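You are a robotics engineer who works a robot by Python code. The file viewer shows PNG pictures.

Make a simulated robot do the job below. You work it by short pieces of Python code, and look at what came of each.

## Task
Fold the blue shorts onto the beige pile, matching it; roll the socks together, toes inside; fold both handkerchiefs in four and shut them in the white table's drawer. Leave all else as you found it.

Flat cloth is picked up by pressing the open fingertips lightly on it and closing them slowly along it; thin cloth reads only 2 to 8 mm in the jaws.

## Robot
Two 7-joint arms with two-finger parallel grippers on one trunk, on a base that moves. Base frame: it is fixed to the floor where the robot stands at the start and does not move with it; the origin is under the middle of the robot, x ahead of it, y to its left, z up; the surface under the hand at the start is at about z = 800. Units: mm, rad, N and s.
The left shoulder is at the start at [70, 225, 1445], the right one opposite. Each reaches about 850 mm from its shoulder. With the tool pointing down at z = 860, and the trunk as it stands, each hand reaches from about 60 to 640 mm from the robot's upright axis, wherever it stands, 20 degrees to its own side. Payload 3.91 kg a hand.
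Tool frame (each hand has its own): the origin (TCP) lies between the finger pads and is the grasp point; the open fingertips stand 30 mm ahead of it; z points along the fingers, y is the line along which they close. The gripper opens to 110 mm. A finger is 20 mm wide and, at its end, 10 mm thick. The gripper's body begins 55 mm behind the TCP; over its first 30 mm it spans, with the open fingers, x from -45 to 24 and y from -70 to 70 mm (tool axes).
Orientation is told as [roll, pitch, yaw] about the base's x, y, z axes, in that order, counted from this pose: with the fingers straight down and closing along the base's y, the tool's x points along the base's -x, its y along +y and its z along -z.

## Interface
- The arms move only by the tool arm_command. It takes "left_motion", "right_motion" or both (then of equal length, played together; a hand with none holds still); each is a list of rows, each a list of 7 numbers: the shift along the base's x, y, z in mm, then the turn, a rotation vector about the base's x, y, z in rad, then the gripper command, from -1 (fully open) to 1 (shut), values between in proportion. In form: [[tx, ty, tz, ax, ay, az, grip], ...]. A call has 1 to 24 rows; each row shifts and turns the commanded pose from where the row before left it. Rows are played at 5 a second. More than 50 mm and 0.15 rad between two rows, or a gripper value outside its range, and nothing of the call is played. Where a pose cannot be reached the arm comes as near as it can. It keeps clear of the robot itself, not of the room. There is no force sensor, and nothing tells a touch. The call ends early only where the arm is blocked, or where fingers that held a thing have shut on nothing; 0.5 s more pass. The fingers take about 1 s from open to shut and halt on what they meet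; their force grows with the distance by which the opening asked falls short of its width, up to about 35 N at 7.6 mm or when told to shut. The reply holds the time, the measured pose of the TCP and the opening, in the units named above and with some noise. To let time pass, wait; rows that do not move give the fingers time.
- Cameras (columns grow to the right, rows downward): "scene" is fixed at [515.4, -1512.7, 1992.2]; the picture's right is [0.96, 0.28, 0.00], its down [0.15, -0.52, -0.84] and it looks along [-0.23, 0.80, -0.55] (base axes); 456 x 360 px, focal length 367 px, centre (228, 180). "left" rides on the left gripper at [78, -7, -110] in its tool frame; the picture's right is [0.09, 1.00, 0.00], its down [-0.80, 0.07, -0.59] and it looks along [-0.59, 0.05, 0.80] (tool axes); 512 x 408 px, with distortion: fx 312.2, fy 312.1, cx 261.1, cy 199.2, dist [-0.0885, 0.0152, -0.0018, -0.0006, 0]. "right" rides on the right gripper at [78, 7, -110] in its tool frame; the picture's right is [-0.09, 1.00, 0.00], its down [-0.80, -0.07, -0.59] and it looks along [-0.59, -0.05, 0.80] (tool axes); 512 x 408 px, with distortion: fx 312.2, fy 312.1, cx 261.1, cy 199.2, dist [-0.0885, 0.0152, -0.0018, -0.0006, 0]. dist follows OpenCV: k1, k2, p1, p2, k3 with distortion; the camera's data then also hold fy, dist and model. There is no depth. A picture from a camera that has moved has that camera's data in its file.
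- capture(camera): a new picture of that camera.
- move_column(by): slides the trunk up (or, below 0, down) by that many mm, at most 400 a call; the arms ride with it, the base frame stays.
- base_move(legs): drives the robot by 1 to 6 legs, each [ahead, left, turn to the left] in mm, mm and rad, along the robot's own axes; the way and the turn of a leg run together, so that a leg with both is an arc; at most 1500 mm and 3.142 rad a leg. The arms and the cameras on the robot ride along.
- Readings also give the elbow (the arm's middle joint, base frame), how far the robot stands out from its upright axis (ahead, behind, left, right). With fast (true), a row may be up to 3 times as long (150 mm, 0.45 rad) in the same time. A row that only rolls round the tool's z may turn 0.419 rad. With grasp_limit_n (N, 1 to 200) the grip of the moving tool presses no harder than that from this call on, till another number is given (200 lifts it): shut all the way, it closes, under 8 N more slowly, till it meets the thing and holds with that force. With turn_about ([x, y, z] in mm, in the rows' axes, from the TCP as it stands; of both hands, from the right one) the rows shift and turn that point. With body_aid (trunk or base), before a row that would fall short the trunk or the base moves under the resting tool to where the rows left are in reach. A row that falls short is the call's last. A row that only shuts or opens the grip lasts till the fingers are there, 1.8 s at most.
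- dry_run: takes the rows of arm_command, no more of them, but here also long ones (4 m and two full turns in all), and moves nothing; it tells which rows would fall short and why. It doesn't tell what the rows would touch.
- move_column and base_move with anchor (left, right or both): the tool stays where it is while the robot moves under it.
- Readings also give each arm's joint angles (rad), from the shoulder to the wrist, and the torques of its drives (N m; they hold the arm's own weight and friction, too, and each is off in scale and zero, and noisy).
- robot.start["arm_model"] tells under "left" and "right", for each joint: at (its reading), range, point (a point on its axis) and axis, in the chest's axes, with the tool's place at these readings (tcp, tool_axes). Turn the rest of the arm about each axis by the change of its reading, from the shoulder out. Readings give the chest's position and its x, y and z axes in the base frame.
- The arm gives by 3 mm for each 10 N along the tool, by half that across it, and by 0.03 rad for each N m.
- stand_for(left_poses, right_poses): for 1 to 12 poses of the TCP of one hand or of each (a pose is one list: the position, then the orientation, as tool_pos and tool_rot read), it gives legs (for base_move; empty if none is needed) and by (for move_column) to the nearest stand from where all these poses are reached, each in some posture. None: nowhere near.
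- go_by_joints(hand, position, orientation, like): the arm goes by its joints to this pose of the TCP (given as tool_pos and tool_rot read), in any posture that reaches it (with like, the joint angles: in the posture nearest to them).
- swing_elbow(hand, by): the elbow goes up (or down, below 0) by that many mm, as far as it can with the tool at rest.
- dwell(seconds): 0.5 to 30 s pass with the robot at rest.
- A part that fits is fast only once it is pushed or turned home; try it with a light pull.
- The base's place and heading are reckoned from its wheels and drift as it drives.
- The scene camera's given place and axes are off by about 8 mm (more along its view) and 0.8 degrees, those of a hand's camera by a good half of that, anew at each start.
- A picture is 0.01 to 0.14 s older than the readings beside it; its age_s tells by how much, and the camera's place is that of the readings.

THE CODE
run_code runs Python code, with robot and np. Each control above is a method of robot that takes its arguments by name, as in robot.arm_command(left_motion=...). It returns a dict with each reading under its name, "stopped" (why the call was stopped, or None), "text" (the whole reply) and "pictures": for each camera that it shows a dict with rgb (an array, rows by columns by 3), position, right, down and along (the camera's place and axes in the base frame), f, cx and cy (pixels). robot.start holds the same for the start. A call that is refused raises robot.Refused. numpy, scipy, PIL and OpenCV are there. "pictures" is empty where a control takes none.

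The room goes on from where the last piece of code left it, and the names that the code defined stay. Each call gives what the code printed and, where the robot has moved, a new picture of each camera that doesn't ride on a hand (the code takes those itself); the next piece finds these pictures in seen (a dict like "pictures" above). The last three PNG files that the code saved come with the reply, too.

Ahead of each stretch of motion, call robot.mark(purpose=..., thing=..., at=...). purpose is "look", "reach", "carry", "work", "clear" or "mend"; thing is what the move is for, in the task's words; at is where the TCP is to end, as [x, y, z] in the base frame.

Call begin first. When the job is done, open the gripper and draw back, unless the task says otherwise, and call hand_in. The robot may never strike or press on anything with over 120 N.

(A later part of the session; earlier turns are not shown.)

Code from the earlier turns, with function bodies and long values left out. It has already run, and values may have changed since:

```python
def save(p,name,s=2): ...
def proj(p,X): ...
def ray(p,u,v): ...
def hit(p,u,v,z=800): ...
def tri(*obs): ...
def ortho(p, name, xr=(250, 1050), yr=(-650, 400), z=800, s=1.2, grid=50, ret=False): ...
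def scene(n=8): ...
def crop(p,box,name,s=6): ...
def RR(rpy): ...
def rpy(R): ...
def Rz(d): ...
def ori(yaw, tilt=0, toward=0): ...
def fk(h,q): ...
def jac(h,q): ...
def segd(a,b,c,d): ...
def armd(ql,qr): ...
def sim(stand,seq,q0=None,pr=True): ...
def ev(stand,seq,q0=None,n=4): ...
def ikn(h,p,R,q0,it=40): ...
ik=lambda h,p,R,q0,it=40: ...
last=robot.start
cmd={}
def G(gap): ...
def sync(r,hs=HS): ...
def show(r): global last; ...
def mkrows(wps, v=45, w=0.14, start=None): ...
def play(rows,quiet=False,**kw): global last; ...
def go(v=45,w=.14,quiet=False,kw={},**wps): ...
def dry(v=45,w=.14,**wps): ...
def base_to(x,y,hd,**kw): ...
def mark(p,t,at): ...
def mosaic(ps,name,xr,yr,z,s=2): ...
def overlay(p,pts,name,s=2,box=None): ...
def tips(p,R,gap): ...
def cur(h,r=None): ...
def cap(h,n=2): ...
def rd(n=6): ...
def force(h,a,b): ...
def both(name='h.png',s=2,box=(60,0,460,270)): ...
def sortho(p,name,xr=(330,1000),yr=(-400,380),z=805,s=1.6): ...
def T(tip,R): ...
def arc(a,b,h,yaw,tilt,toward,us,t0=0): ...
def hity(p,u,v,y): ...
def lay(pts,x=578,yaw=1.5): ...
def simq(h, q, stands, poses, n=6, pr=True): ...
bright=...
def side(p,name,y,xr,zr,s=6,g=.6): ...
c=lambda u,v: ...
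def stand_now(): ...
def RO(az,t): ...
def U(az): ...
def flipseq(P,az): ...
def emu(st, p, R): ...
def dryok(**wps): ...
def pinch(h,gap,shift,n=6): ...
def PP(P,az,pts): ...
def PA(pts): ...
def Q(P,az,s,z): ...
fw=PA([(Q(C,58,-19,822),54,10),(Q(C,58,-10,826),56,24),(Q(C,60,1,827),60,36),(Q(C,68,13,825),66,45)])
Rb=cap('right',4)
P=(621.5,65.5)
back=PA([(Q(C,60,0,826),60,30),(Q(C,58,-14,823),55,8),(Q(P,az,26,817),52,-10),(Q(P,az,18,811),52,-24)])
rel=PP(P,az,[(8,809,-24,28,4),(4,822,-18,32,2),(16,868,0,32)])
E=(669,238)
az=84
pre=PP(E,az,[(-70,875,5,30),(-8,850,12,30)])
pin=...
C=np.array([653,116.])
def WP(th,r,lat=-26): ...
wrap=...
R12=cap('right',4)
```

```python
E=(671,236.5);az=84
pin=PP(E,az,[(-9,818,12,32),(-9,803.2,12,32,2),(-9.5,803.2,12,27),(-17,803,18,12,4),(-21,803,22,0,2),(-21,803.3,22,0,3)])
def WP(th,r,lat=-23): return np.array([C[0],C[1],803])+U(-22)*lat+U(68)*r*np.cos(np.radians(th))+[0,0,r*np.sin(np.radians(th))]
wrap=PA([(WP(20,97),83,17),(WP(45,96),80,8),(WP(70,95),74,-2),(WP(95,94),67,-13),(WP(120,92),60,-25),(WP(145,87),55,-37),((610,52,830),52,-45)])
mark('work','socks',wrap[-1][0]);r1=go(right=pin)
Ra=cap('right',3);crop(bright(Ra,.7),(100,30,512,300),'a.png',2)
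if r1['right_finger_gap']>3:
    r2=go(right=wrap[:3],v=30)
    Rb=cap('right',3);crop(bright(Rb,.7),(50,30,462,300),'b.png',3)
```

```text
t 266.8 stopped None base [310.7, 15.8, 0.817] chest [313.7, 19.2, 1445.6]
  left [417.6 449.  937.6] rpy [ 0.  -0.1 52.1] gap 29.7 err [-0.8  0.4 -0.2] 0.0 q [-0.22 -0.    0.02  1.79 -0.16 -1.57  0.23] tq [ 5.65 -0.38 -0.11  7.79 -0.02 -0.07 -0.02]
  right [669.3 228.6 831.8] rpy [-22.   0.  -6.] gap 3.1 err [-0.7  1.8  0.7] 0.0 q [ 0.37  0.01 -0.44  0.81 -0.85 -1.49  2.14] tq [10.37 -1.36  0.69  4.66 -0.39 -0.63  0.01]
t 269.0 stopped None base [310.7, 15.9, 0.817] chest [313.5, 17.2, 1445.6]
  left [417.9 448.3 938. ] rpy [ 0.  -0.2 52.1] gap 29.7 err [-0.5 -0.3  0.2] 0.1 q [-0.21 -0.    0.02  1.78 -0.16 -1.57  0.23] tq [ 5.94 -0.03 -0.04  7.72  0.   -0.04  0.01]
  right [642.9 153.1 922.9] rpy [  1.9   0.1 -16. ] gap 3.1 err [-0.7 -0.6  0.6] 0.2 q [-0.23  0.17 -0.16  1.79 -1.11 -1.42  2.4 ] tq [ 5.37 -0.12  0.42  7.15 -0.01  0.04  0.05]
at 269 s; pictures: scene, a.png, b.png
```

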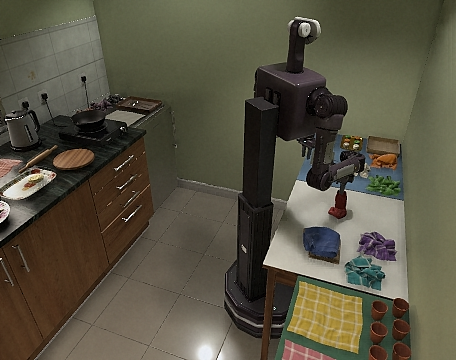

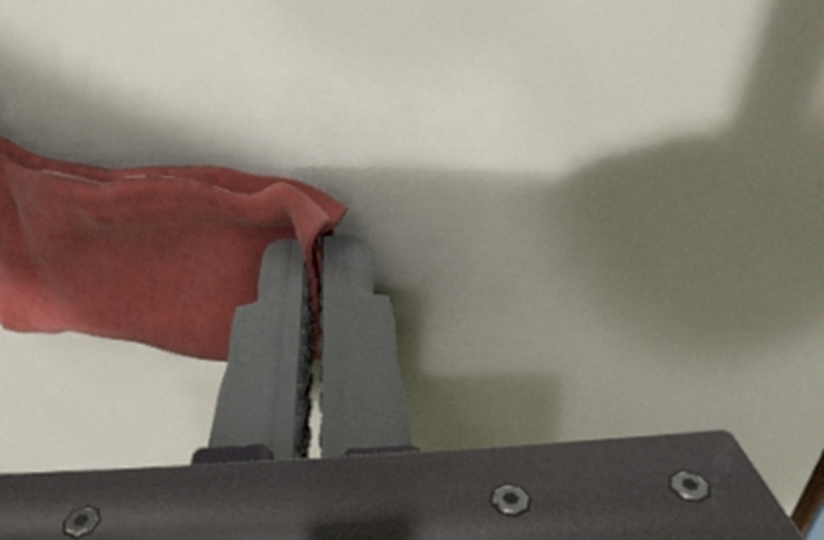

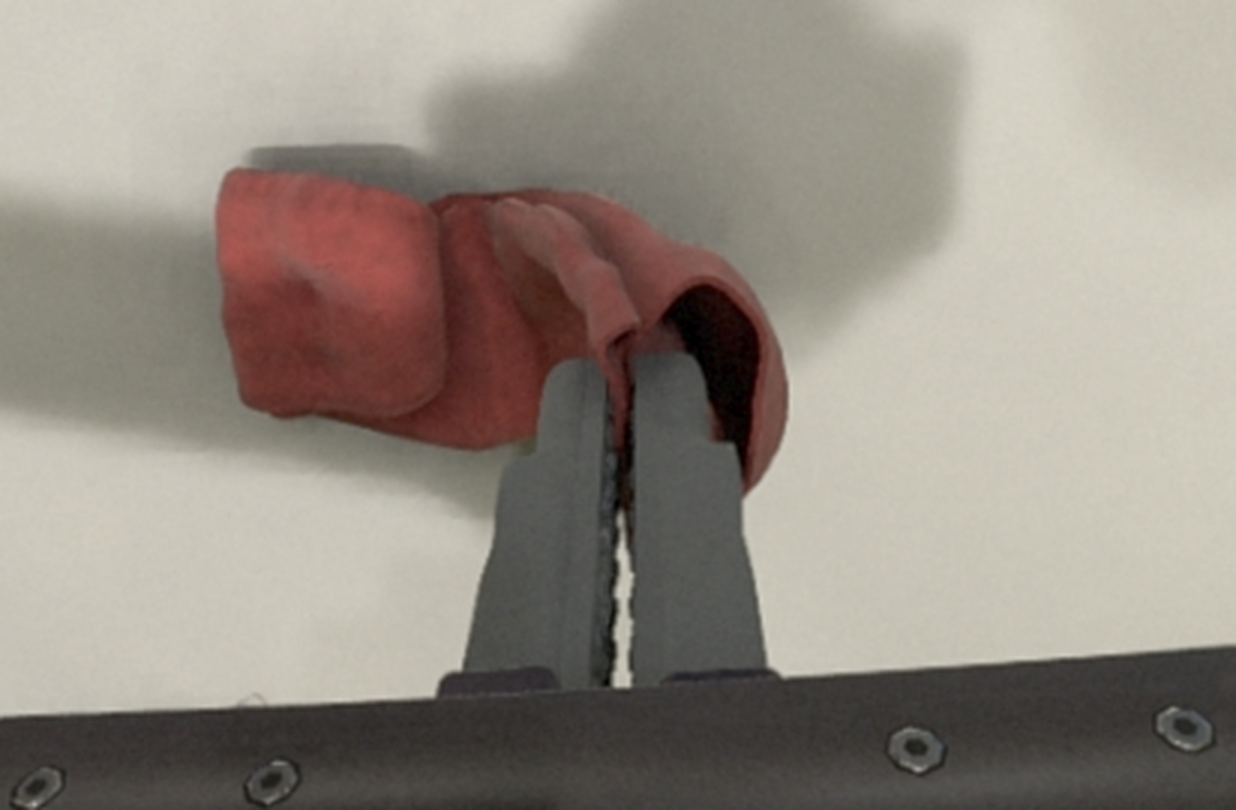

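```python
r2=go(right=wrap[3:],v=30)
Rb=cap('right',4);crop(bright(Rb,.7),(50,30,512,300),'b.png',3);ortho(bright(Rb,.7),'o.png',(540,740),(-20,200),815,5)
```

```text
t 271.7 stopped None base [310.7, 15.8, 0.817] chest [313.2, 16.2, 1444.4]
  left [418.4 448.3 937.9] rpy [ 0.  -0.1 52.1] gap 29.7 err [ 0.  -0.3  0.1] 0.0 q [-0.21 -0.    0.02  1.78 -0.16 -1.57  0.23] tq [ 6.03  0.01  0.    7.7   0.01 -0.1  -0.02]
  right [597.   35.8 850.9] rpy [ 45.1   0.3 -38.1] gap 3.1 err [ 0.1  0.5 -0.3] 0.3 q [-0.59  0.68 -0.91  1.69  0.75 -0.19  2.13] tq [-2.68  3.15 -0.23  4.97  0.87  0.77  0.04]
at 272 s; pictures: scene, b.png, o.png
```

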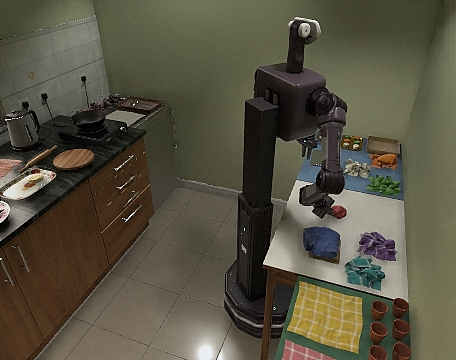

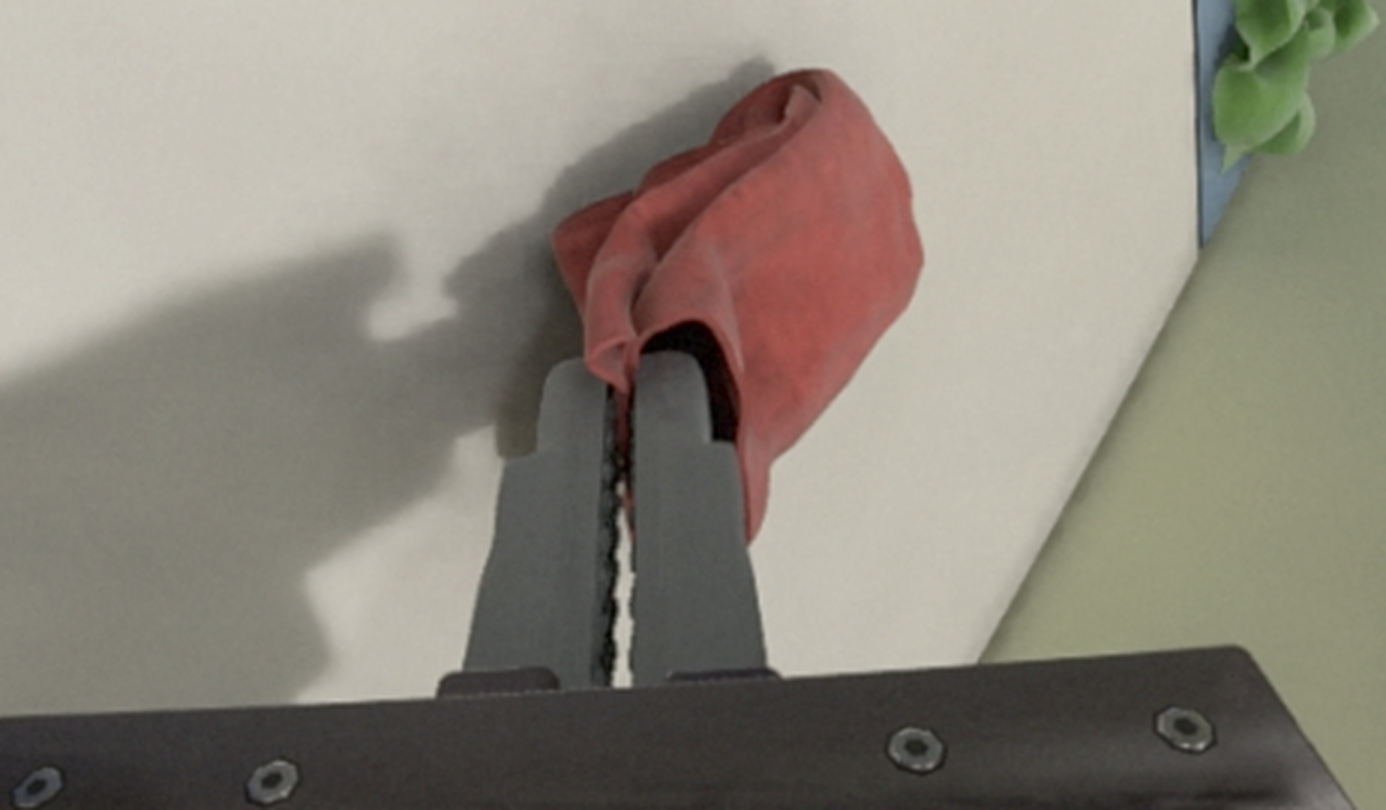

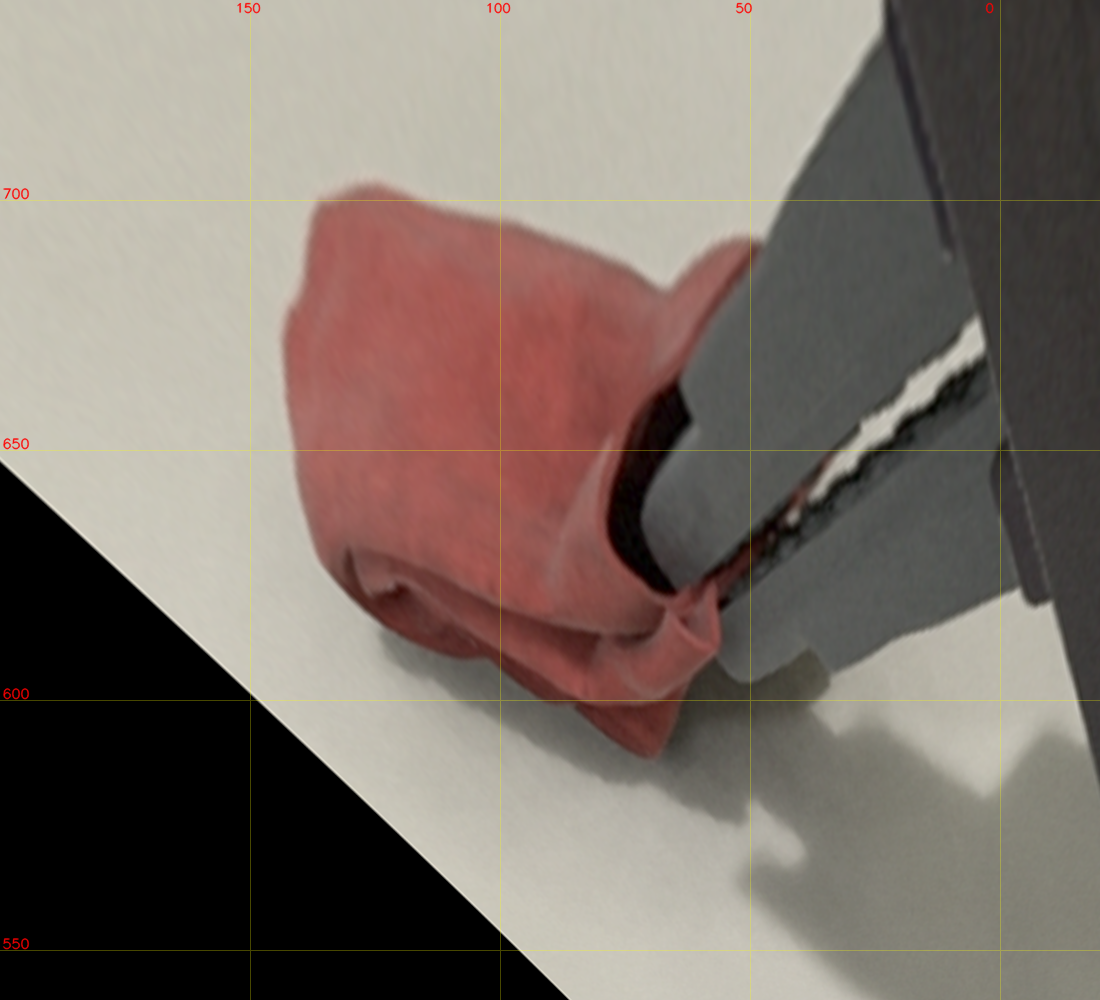

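```python
RL=ori(130,50,130)
pinL=np.array([614.6,79.4,811])
preL=[(T(pinL-RL[:,2]*150+[0,0,25],ori(95,30,130)),ori(95,30,130),G(0)),(T(pinL-RL[:,2]*50+[0,0,6],RL),RL,G(0))]
upR=PA([((618,58,858),52,-45)])
print(dryok(left=preL));print(dryok(right=upR))
print(dryok(left=preL+[(T(pinL,RL),RL,1)]))
```

```text
left hand would fall short: row 1, 2 (row 1: the arm would meet the robot's body; short by 136.0 mm and 0.419 rad; another posture of the arm reaches the last pose; with body_aid the robot looks for a place from which the rows are in reach)
every row is in reach
left hand would fall short: row 1, 2, 3 (row 1: the arm would meet the robot's body; short by 136.0 mm and 0.419 rad; another posture of the arm reaches the last pose; with body_aid the robot looks for a place from which the rows are in reach)
at 272 s; pictures: scene
```

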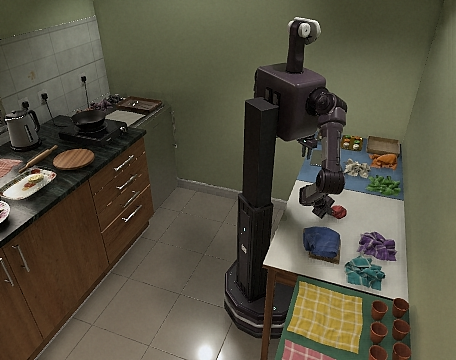

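```python
for yaw,tw,tl in [(130,130,50),(115,115,50),(100,100,50),(90,90,50),(40,130,45),(25,115,45),(60,115,45),(80,115,50)]:
    RL=ori(yaw,tl,tw)
    Rm=ori((yaw+52)/2,tl/2,tw)
    w=[(np.array([560,300,930.]),Rm,1),(T(pinL-RL[:,2]*60+[0,0,6],RL),RL,1),(T(pinL,RL),RL,1)]
    print(yaw,tw,tl,dryok(left=w)[:260])
print(last['left_elbow'],last['right_elbow'],last['stands out'])
```

```text
130 130 50 left hand would fall short: row 1, 2, 3 (row 1: the arm would meet the robot's body; short by 125.0 mm and 0.489 rad; another posture of the arm reaches the last pose; with body_aid the robot looks for a place from which the rows are in reach)
115 115 50 left hand would fall short: row 1, 2, 3 (row 1: the arm would meet the robot's body; short by 92.0 mm and 0.314 rad; another posture of the arm reaches the last pose; with body_aid the robot looks for a place from which the rows are in reach)
100 100 50 left hand would fall short: row 1, 2, 3 (row 1: the arm would meet the robot's body; short by 81.0 mm and 0.244 rad; another posture of the arm reaches the last pose; with body_aid the robot looks for a place from which the rows are in reach)
90 90 50 left hand would fall short: row 1, 2, 3 (row 1: the arm would meet the robot's body; short by 92.0 mm and 0.262 rad; the last pose is in reach with the trunk moved by -50.0 mm; with body_aid the robot looks for a place from which the rows are in reach)
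40 130 45 every row is in reach
25 115 45 left hand would fall short: row 1, 2, 3 (row 1: the arm would meet the robot's body; short by 103.0 mm and 0.244 rad; another posture of the arm reaches the last pose; with body_aid the robot looks for a place from which the rows are in reach)
60 115 45 left hand would fall short: row 1, 2, 3 (row 1: the arm would meet the robot's body; short by 92.0 mm and 0.175 rad; another posture of the arm reaches the last pose; with body_aid the robot looks for a place from which the rows are in reach)
80 115 50 left hand would fall short: row 1, 2, 3 (row 1: the arm would meet the robot's body; short by 92.0 mm and 0.209 rad; another posture of the arm reaches the last pose; with body_aid the robot looks for a place from which the rows are in reach)
[167.0, 189.0, 1147.0] [567.0, -301.0, 1236.0] [430.0, 260.0, 280.0, 480.0]
at 272 s; pictures: scene
```

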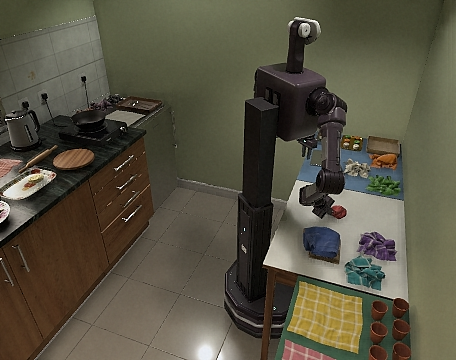

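```python
st=(265,25,3,1445)
s0=stand_now()
sts=[tuple(np.array(s0)+(np.array(st)-s0)*u) for u in (.25,.5,.75,1)]
o=simq('right',last['right_joint angles'],sts,[(cmd['right'][0],cmd['right'][1])]*4)
RL=ori(125,50,130)
w=[emu(st,T(pinL-RL[:,2]*60+[0,0,6],RL),RL),emu(st,T(pinL,RL),RL)]
print(dryok(left=w))
RL2=ori(130,50,130)
w=[emu(st,T(pinL-RL2[:,2]*60+[0,0,6],RL2),RL2),emu(st,T(pinL,RL2),RL2)]
print(dryok(left=w))
o=simq('left',last['left_joint angles'],[st]*2,[(T(pinL-RL2[:,2]*60+[0,0,6],RL2),RL2),(T(pinL,RL2),RL2)],n=12)
```

```text
(np.float64(297.4), np.float64(15.399999999999999), np.float64(35.85798889664119), np.float64(1444.5500000000002)) [-0.58  0.62 -0.74  1.7   0.46 -0.18  1.96] e=0,0
   (np.float64(286.6), np.float64(18.6), np.float64(24.905325931094126), np.float64(1444.7)) [-0.52  0.53 -0.64  1.68  0.2  -0.21  1.81] e=0,0
   (np.float64(275.8), np.float64(21.8), np.float64(13.952662965547063), np.float64(1444.85)) [-0.41  0.44 -0.62  1.62 -0.01 -0.26  1.69] e=0,0
   (np.float64(265.0), np.float64(25.0), np.float64(3.0), np.float64(1445.0)) [-0.27  0.35 -0.67  1.53 -0.16 -0.31  1.61] e=0,0
left hand would fall short: row 1, 2 (row 1: the arm would meet the robot's body; short by 132.0 mm and 1.71 rad; another posture of the arm reaches the last pose; with body_aid the robot looks for a place from which the rows are in reach)
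left hand would fall short: row 1, 2 (row 1: the arm would meet the robot's body; short by 132.0 mm and 1.798 rad; another posture of the arm reaches the last pose; with body_aid the robot looks for a place from which the rows are in reach)
   (265, 25, 3, 1445) [ 1.08 -0.38  2.55  1.55  1.19 -1.08 -1.13] e=53,6
   (265, 25, 3, 1445) [ 0.94 -0.38  2.55  1.24  0.94 -1.03 -0.8 ] e=15,3
at 272 s; pictures: scene
```

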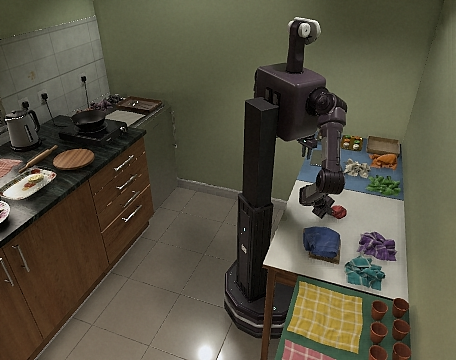

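```python
for yaw,tw,tl in [(0,160,35),(-20,160,35),(-35,145,35),(50,140,45),(70,160,45),(30,150,42)]:
    RL=ori(yaw,tl,tw)
    o=simq('left',last['left_joint angles'],[st]*2,[(T(pinL-RL[:,2]*60+[0,0,6],RL),RL),(T(pinL,RL),RL)],n=12,pr=False)
    print(yaw,tw,tl,o[-1],dryok(left=[emu(st,T(pinL-RL[:,2]*60+[0,0,6],RL),RL),emu(st,T(pinL,RL),RL)])[:150])
```

```text
0 160 35 (array([-0.35,  0.21, -0.66,  1.53,  0.24, -0.52,  0.43]), np.float64(2.1316282072803006e-13), np.float64(2.2757659669662313e-14)) every row is in reach
-20 160 35 (array([-0.32,  0.24, -0.7 ,  1.53,  0.25, -0.53,  0.13]), np.float64(1.3043830727131805e-13), np.float64(1.2947488396800994e-14)) every row is in reach
-35 145 35 (array([-0.34,  0.25, -0.54,  1.54, -0.07, -0.52, -0.01]), np.float64(4.700872553662263e-13), np.float64(1.3090514339522075e-14)) every row is in reach
50 140 45 (array([-0.39,  0.21, -0.41,  1.48, -0.24, -0.26,  1.44]), np.float64(1.682951631540705e-13), np.float64(2.2273587768273962e-14)) every row is in reach
70 160 45 (array([-0.44,  0.15, -0.56,  1.48,  0.2 , -0.24,  1.56]), np.float64(4.1534854476809314e-13), np.float64(1.8256291062144374e-14)) every row is in reach
30 150 42 (array([-0.41,  0.19, -0.5 ,  1.51, -0.01, -0.33,  0.99]), np.float64(4.496113211745403e-13), np.float64(5.5226930681771497e-14)) every row is in reach
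at 272 s; pictures: scene
```

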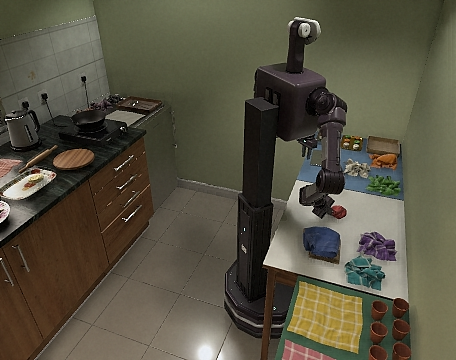

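```python
mark('work','socks',cmd['right'][0])
r=base_to(265,25,3,anchor='right')
Rb=cap('right',4);crop(bright(Rb,.7),(50,30,512,300),'b.png',2);ortho(bright(Rb,.7),'o.png',(540,740),(-20,200),812,4)
Lb=cap('left',3);crop(bright(Lb,.8),(0,0,512,408),'l.png',2)
```

```text
t 278.2 stopped None base [265.4, 24.1, 0.033] chest [269.0, 24.0, 1445.6]
  left [647.4 255.4 937.9] rpy [ 0.  -0.1  7.2] gap 29.7 err [0. 0. 0.] 0.0 q [-0.21 -0.    0.02  1.78 -0.16 -1.57  0.23] tq [ 4.9  -0.42  0.1   8.17 -0.02 -0.03 -0.01]
  right [597.5  28.  851.1] rpy [ 45.    0.  -39.1] gap 3.1 err [0. 0. 0.] 0.0 q [-0.04  0.53 -1.05  1.54  0.03 -0.3   1.9 ] tq [4.71 1.1  2.03 6.55 0.46 0.89 0.01]
at 278 s; pictures: scene, b.png, o.png, l.png
```

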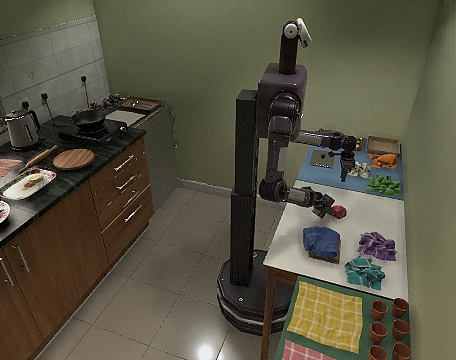

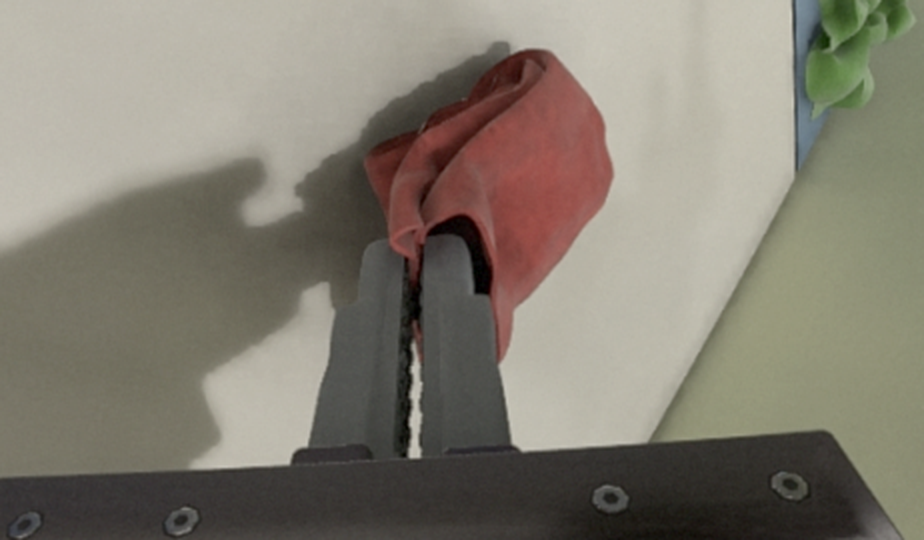

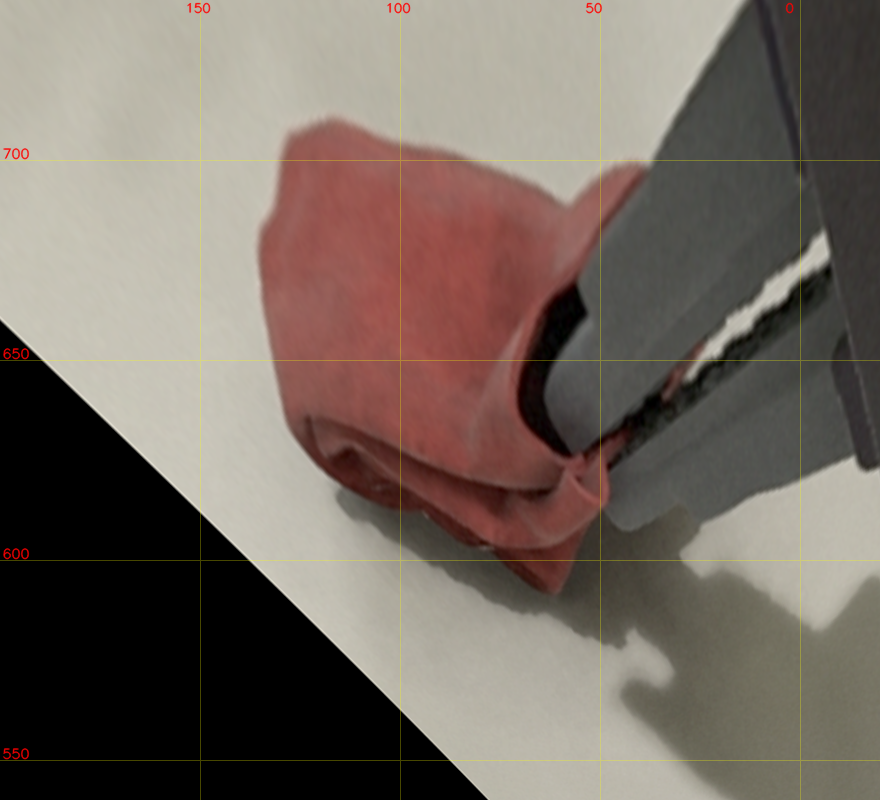

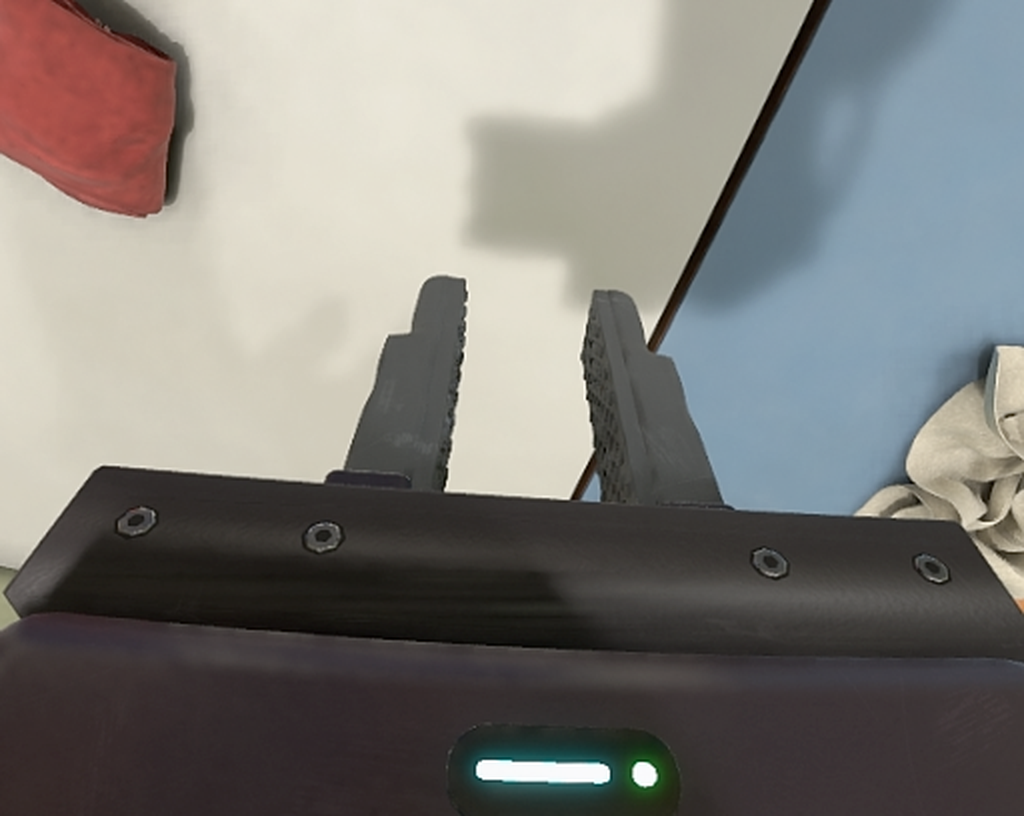

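```python
RL=ori(-40,38,140);pinL=np.array([613,72.5,810])
preL=[(T(pinL-RL[:,2]*110+[0,10,10],ori(-25,25,140)),ori(-25,25,140),G(10)),(T(pinL-RL[:,2]*50+[-8,7,-4],RL),RL,1)]
upR=[None]+PA([((622,58,865),52,-45)])
print(dryok(left=preL+[(T(pinL,RL),RL,1)],right=upR+[None]))
mark('reach','socks',T(pinL,RL));r=go(left=preL,right=upR)
Rb=cap('right',4);crop(bright(Rb,.7),(50,0,512,300),'b.png',2);ortho(bright(Rb,.7),'o.png',(540,740),(-20,200),812,4)
Lb=cap('left',4);crop(bright(Lb,.7),(100,30,440,260),'l.png',4)
```

```text
every row is in reach
t 281.3 stopped None base [265.4, 24.1, 0.033] chest [268.0, 24.1, 1445.6]
  left [567.2 112.2 868.8] rpy [ -0.4 -38.  -39.8] gap 0.0 err [-0.1  1.  -0.2] 0.3 q [-0.59  0.18 -0.25  1.74 -0.3  -0.49 -0.19] tq [-0.58 -0.86 -0.59  7.18 -0.2   0.64 -0.02]
  right [608.7  40.9 887.1] rpy [ 45.1   0.1 -38. ] gap 3.1 err [-0.2 -0.4  0.9] 0.1 q [-0.02  0.55 -1.03  1.65 -0.03 -0.39  1.91] tq [5.05 0.52 2.14 7.28 0.47 0.8  0.02]
at 281 s; pictures: scene, b.png, o.png, l.png
```

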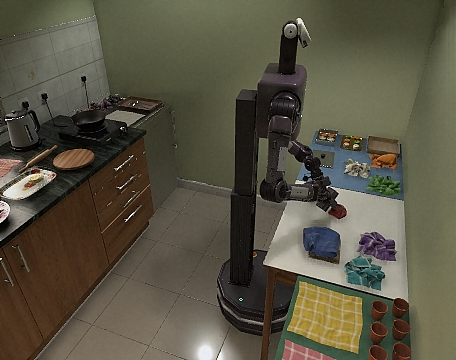

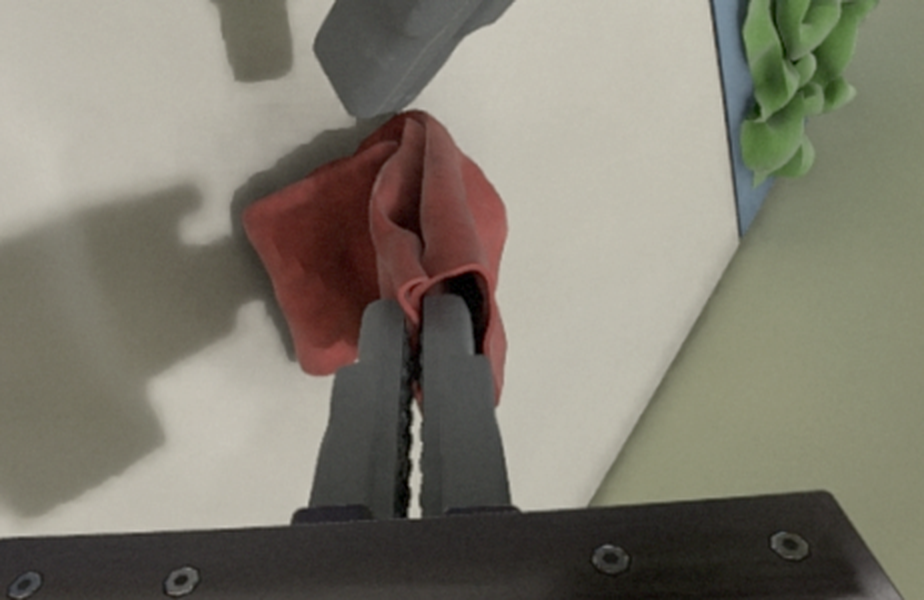

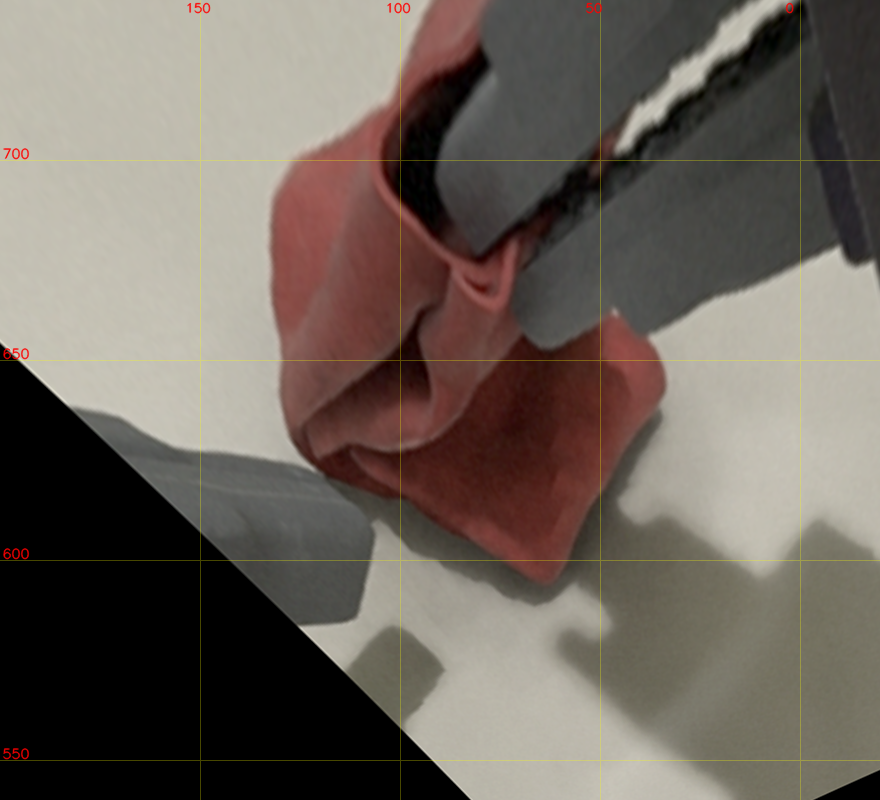

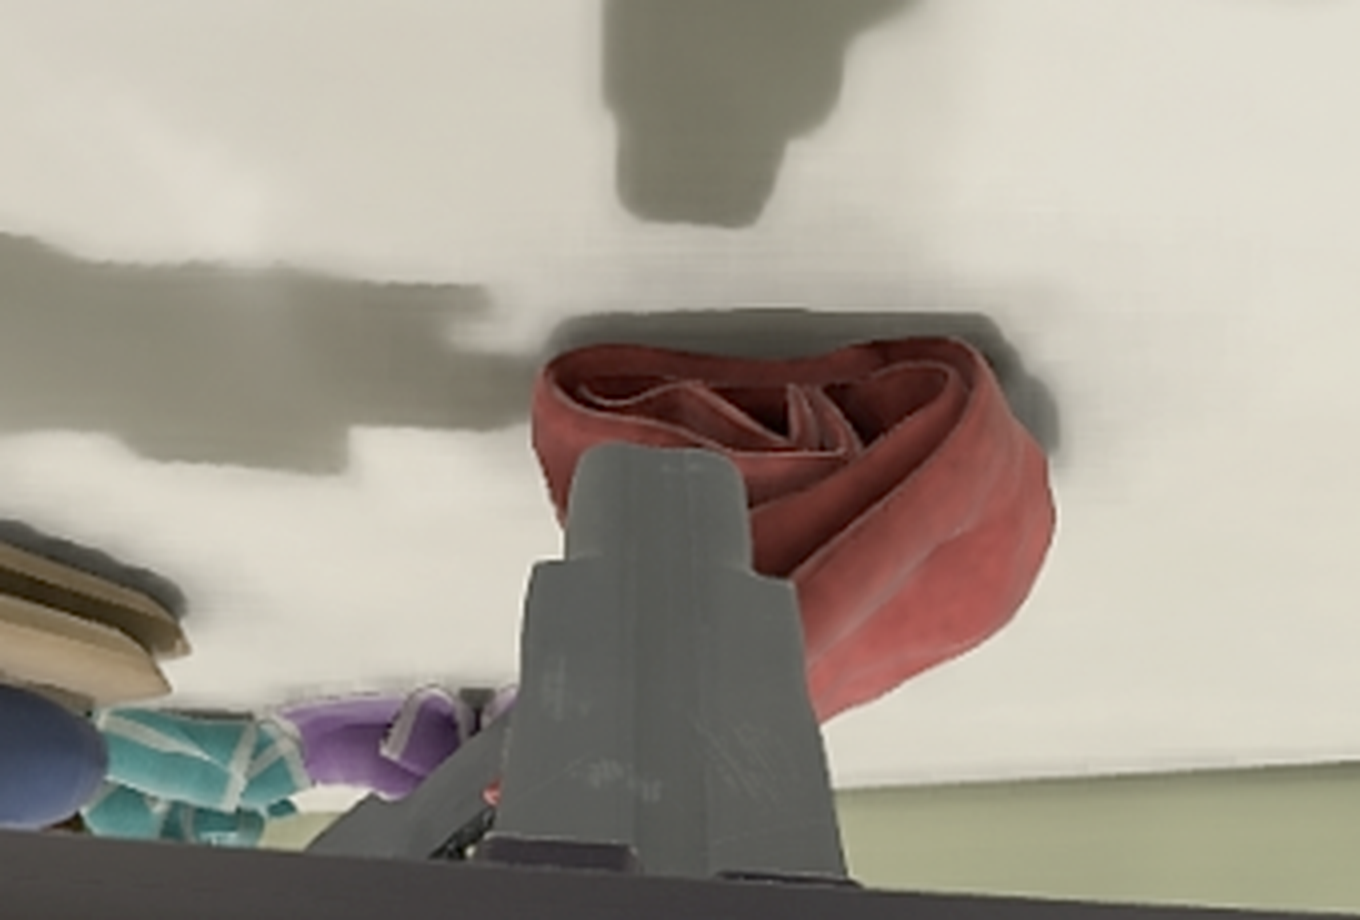

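```python
pl=[(T([610,75,833],RL),RL,1),(T([612,73,818],RL),RL,1),(T([612,73,811],RL),RL,1,2)]
mark('work','socks',pl[-1][0]);ra=last;r=go(left=pl,v=25);print(force('left',ra,r))
La=cap('left',4);crop(bright(La,.7),(100,30,440,260),'la.png',3)
r=go(right=PA([((610,34,868),54,-45,None,4)]));print(force('left',ra,r),force('right',ra,r))
Rb=cap('right',4);crop(bright(Rb,.7),(50,0,512,300),'b.png',2)
Lb=cap('left',4);crop(bright(Lb,.7),(100,30,440,260),'l.png',3)
```

```text
t 282.6 stopped None base [265.4, 24.1, 0.033] chest [268.3, 23.8, 1445.6]
  left [597.4  85.8 834.8] rpy [  0.  -38.2 -40.1] gap 0.0 err [-0.5  0.9  0.2] 0.2 q [-0.44  0.11 -0.31  1.54 -0.24 -0.45 -0.24] tq [ 1.04 -1.16 -0.38  7.15 -0.39  0.46  0.  ]
  right [608.6  40.7 887. ] rpy [ 45.1   0.1 -38. ] gap 3.1 err [-0.3 -0.6  0.8] 0.1 q [-0.02  0.55 -1.03  1.65 -0.03 -0.39  1.91] tq [5.6  0.57 2.39 6.91 0.38 0.86 0.06]
[ 3.77 -1.58 -3.34]
t 283.9 stopped None base [265.4, 24.1, 0.033] chest [268.2, 23.5, 1445.6]
  left [597.4  85.1 834.5] rpy [  0.  -38.2 -40.1] gap 0.0 err [-0.5  0.2 -0.1] 0.2 q [-0.44  0.11 -0.31  1.54 -0.24 -0.45 -0.24] tq [ 0.97 -1.59 -0.55  7.27 -0.3   0.45 -0.03]
  right [597.7  16.2 890. ] rpy [ 45.    0.  -36.1] gap 3.1 err [ 0.2 -0.6  0.8] 0.1 q [-0.05  0.63 -1.01  1.7  -0.06 -0.36  1.92] tq [ 4.33  1.9   2.38  7.16  0.53  0.69 -0.04]
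[ 3.79 -2.1  -3.26] [-2.32 -3.65  2.73]
at 284 s; pictures: scene, la.png, b.png, l.png
```

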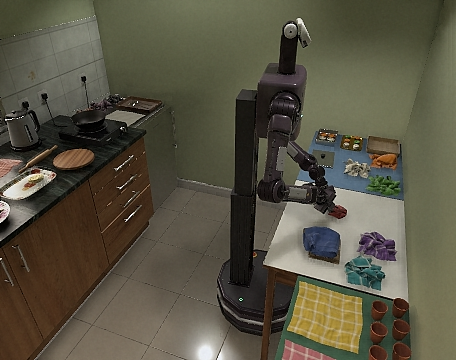

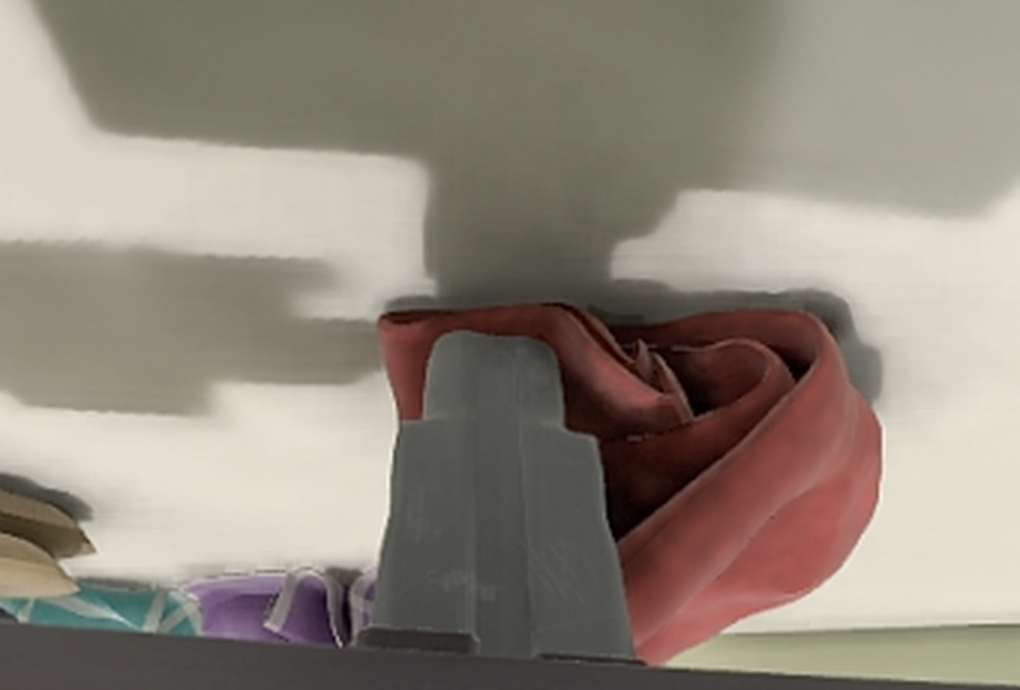

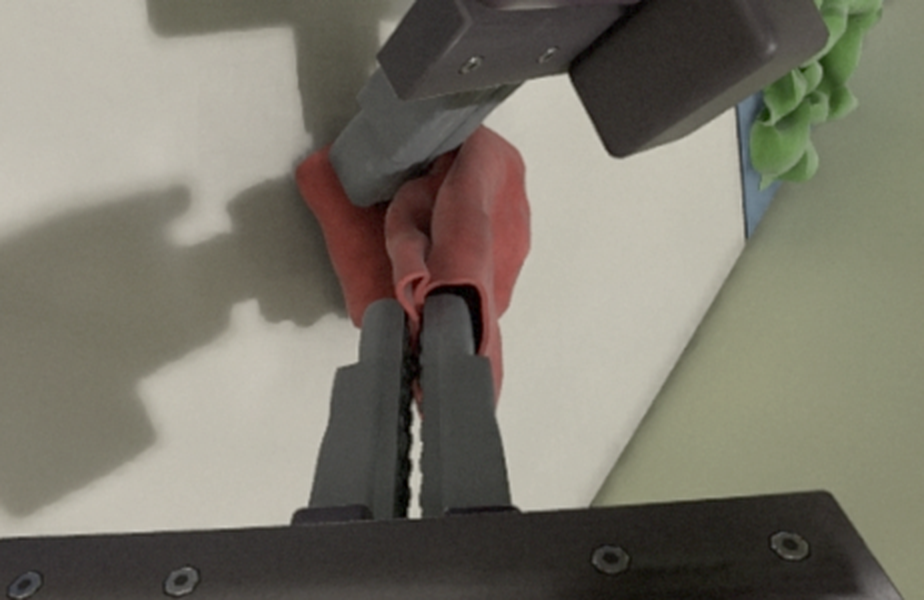

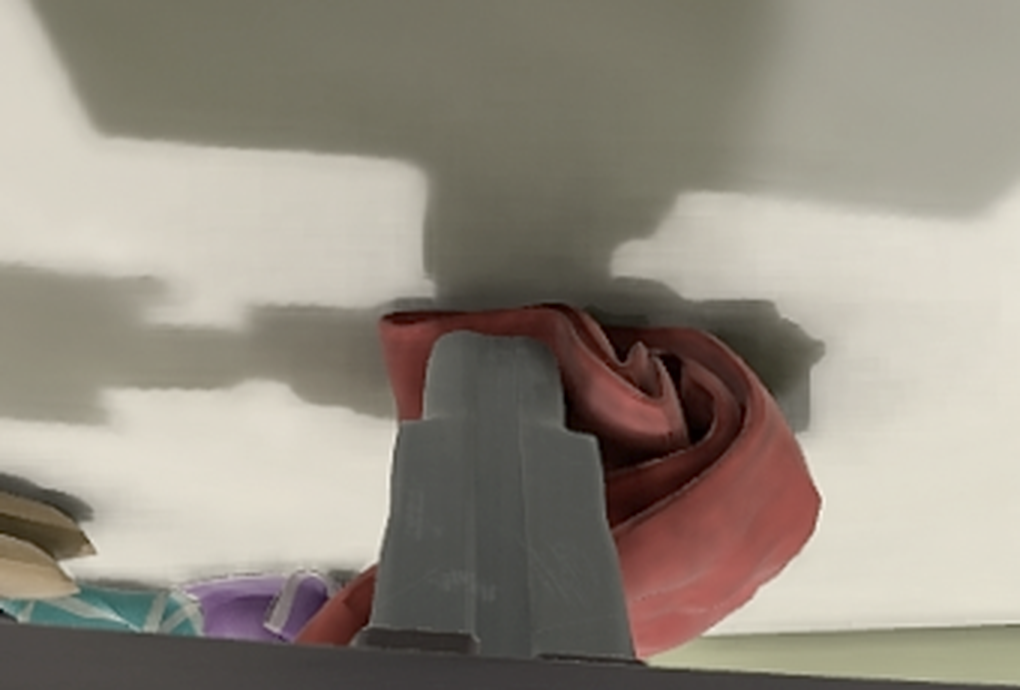

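```python
r=go(right=PA([((602,21,861),55,-45,None,2),((595,11,850),55,-45,None,2)]));print(force('left',ra,r),force('right',ra,r))
Rb=cap('right',4);crop(bright(Rb,.7),(50,0,512,300),'b.png',2);ortho(bright(Rb,.7),'o.png',(540,740),(-40,180),815,4)
Lb=cap('left',4);crop(bright(Lb,.7),(100,30,440,260),'l.png',3)
```

```text
t 285.2 stopped None base [265.4, 24.1, 0.033] chest [268.1, 23.4, 1446.0]
  left [597.5  85.1 834.5] rpy [  0.1 -38.2 -40.1] gap 0.0 err [-0.4  0.2 -0.1] 0.2 q [-0.44  0.11 -0.31  1.54 -0.24 -0.45 -0.24] tq [ 1.34 -1.77 -0.48  6.85 -0.31  0.52  0.  ]
  right [582.7  -6.4 872.3] rpy [ 44.8   0.1 -35.3] gap 3.1 err [-0.1 -0.   1.1] 0.4 q [-0.07  0.68 -1.03  1.67 -0.04 -0.28  1.92] tq [4.85 2.71 2.55 6.5  0.4  0.65 0.03]
[ 5.47 -3.06 -5.73] [-1.61 -4.47  2.21]
at 287 s; pictures: scene, b.png, o.png, l.png
```

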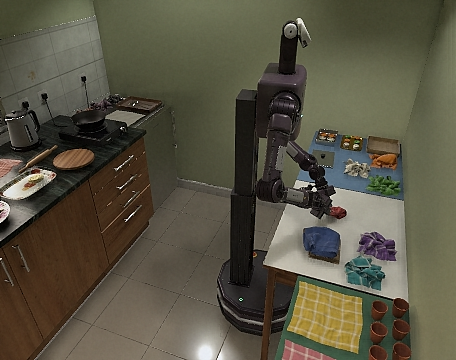

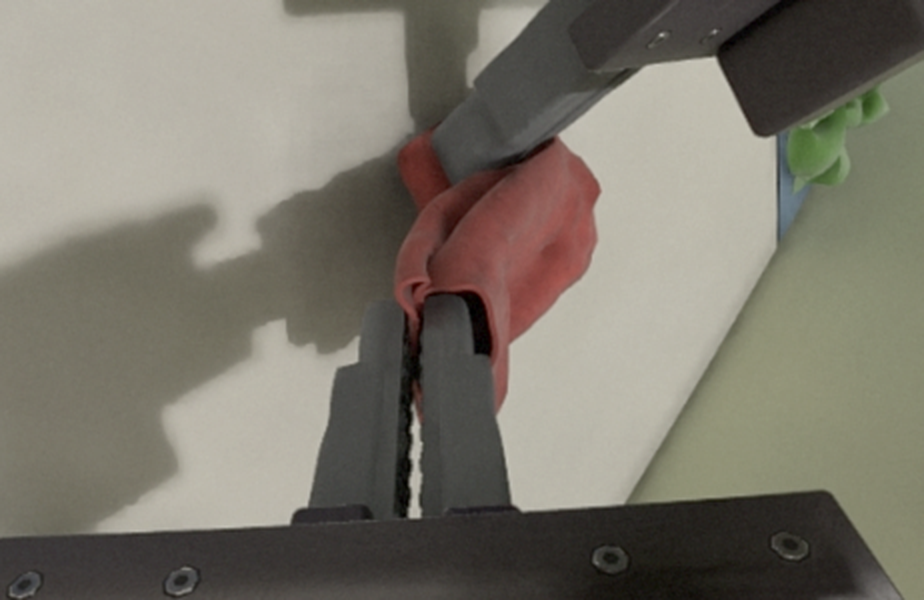

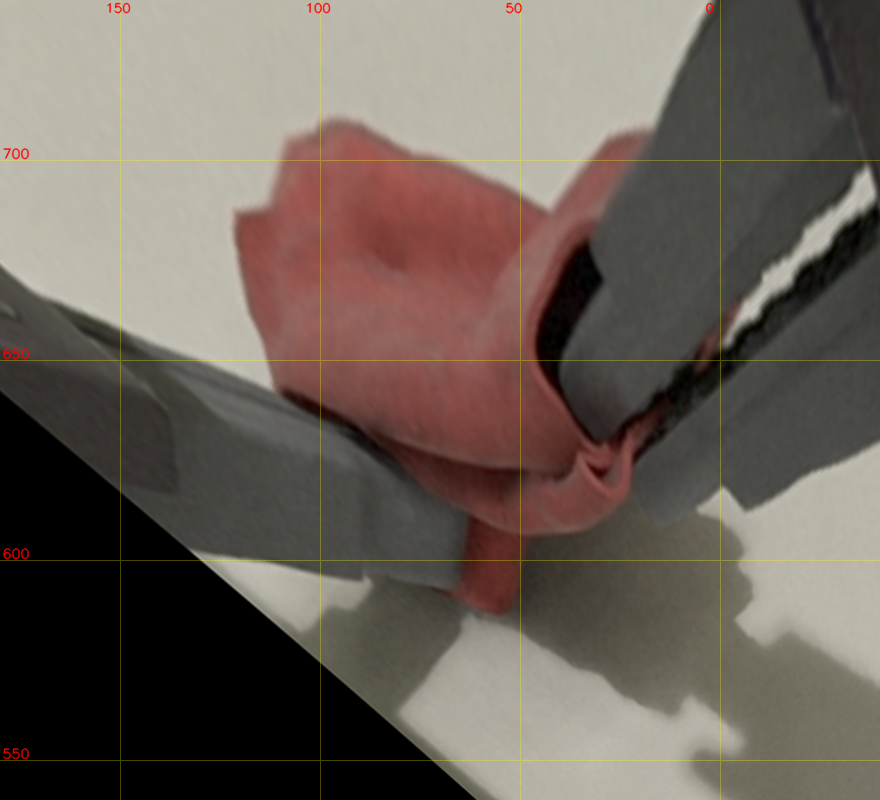

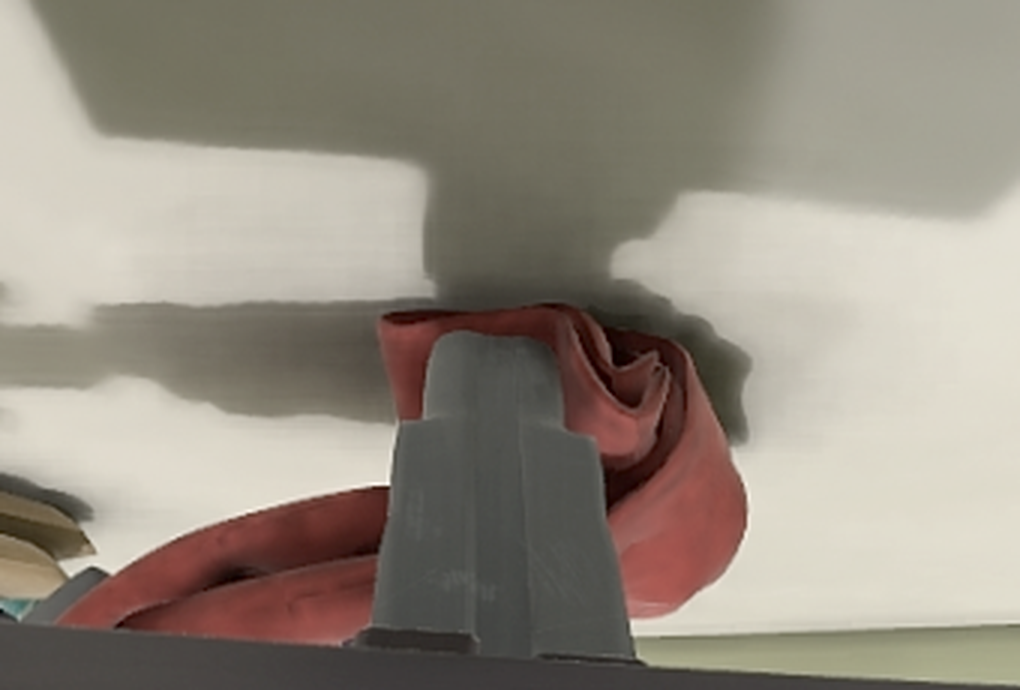

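```python
mark('work','socks',T((589,2,826),RO(55,-38)))
r=go(right=PA([((589,2,828),55,-38,None,3)]),quiet=True)
outL=[(T([607,77,820],RL),RL,1),(T([580,100,856],RL),RL,1),(T([560,140,885],ori(-30,30,140)),ori(-30,30,140),G(20))]
mark('clear','socks',outL[-1][0])
r=go(left=outL,right=[None,None]+PA([((588,0,815),55,-33)]),v=30)
La=cap('left',4);crop(bright(La,.7),(100,30,440,260),'la.png',3)
rel=PA([((588,0,815),55,-33,13,3),((578,-14,826),55,-30,13),((580,-10,862),55,-15,40),((618,48,880),58,0,80)])
mark('clear','socks',rel[-1][0]);r=go(right=rel,v=30)
Rb=cap('right',4);crop(bright(Rb,.7),(100,30,512,250),'b.png',3);ortho(bright(Rb,.7),'o.png',(540,740),(-40,180),818,4)
Lb=cap('left',4);crop(bright(Lb,.7),(100,30,440,260),'l.png',3)
```

```text
t 289.2 stopped None base [265.4, 24.1, 0.033] chest [267.5, 23.9, 1446.0]
  left [548.  150.8 911. ] rpy [ -5.6 -29.6 -28.4] gap 20.0 err [-0.5  1.2  0. ] 0.2 q [-0.7   0.17 -0.14  1.97 -0.39 -0.74  0.01] tq [-0.86 -0.22 -0.28  7.35 -0.05  0.47 -0.04]
  right [578.1 -13.3 841.7] rpy [ 33.   -0.3 -35.2] gap 3.1 err [-0.5  0.1  1.5] 0.3 q [-0.02  0.61 -1.03  1.61 -0.14 -0.48  1.95] tq [5.75 1.59 2.39 6.13 0.27 0.45 0.01]
t 292.0 stopped None base [265.4, 24.1, 0.033] chest [268.3, 24.6, 1445.4]
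  left [548.1 151.  910.9] rpy [ -5.6 -29.7 -28.5] gap 20.0 err [-0.4  1.4 -0.1] 0.2 q [-0.7   0.17 -0.14  1.97 -0.39 -0.74  0.01] tq [-1.4   0.27  0.1   7.68 -0.25  0.47  0.03]
  right [617.7  48.7 911.5] rpy [  0.2   0.2 -32. ] gap 80.3 err [-0.3  0.7  1.5] 0.3 q [ 0.16  0.04 -0.65  1.41 -1.09 -1.42  2.32] tq [ 9.28 -4.12  0.53  7.13  0.06  0.14  0.  ]
at 292 s; pictures: scene, b.png, o.png, l.png
```

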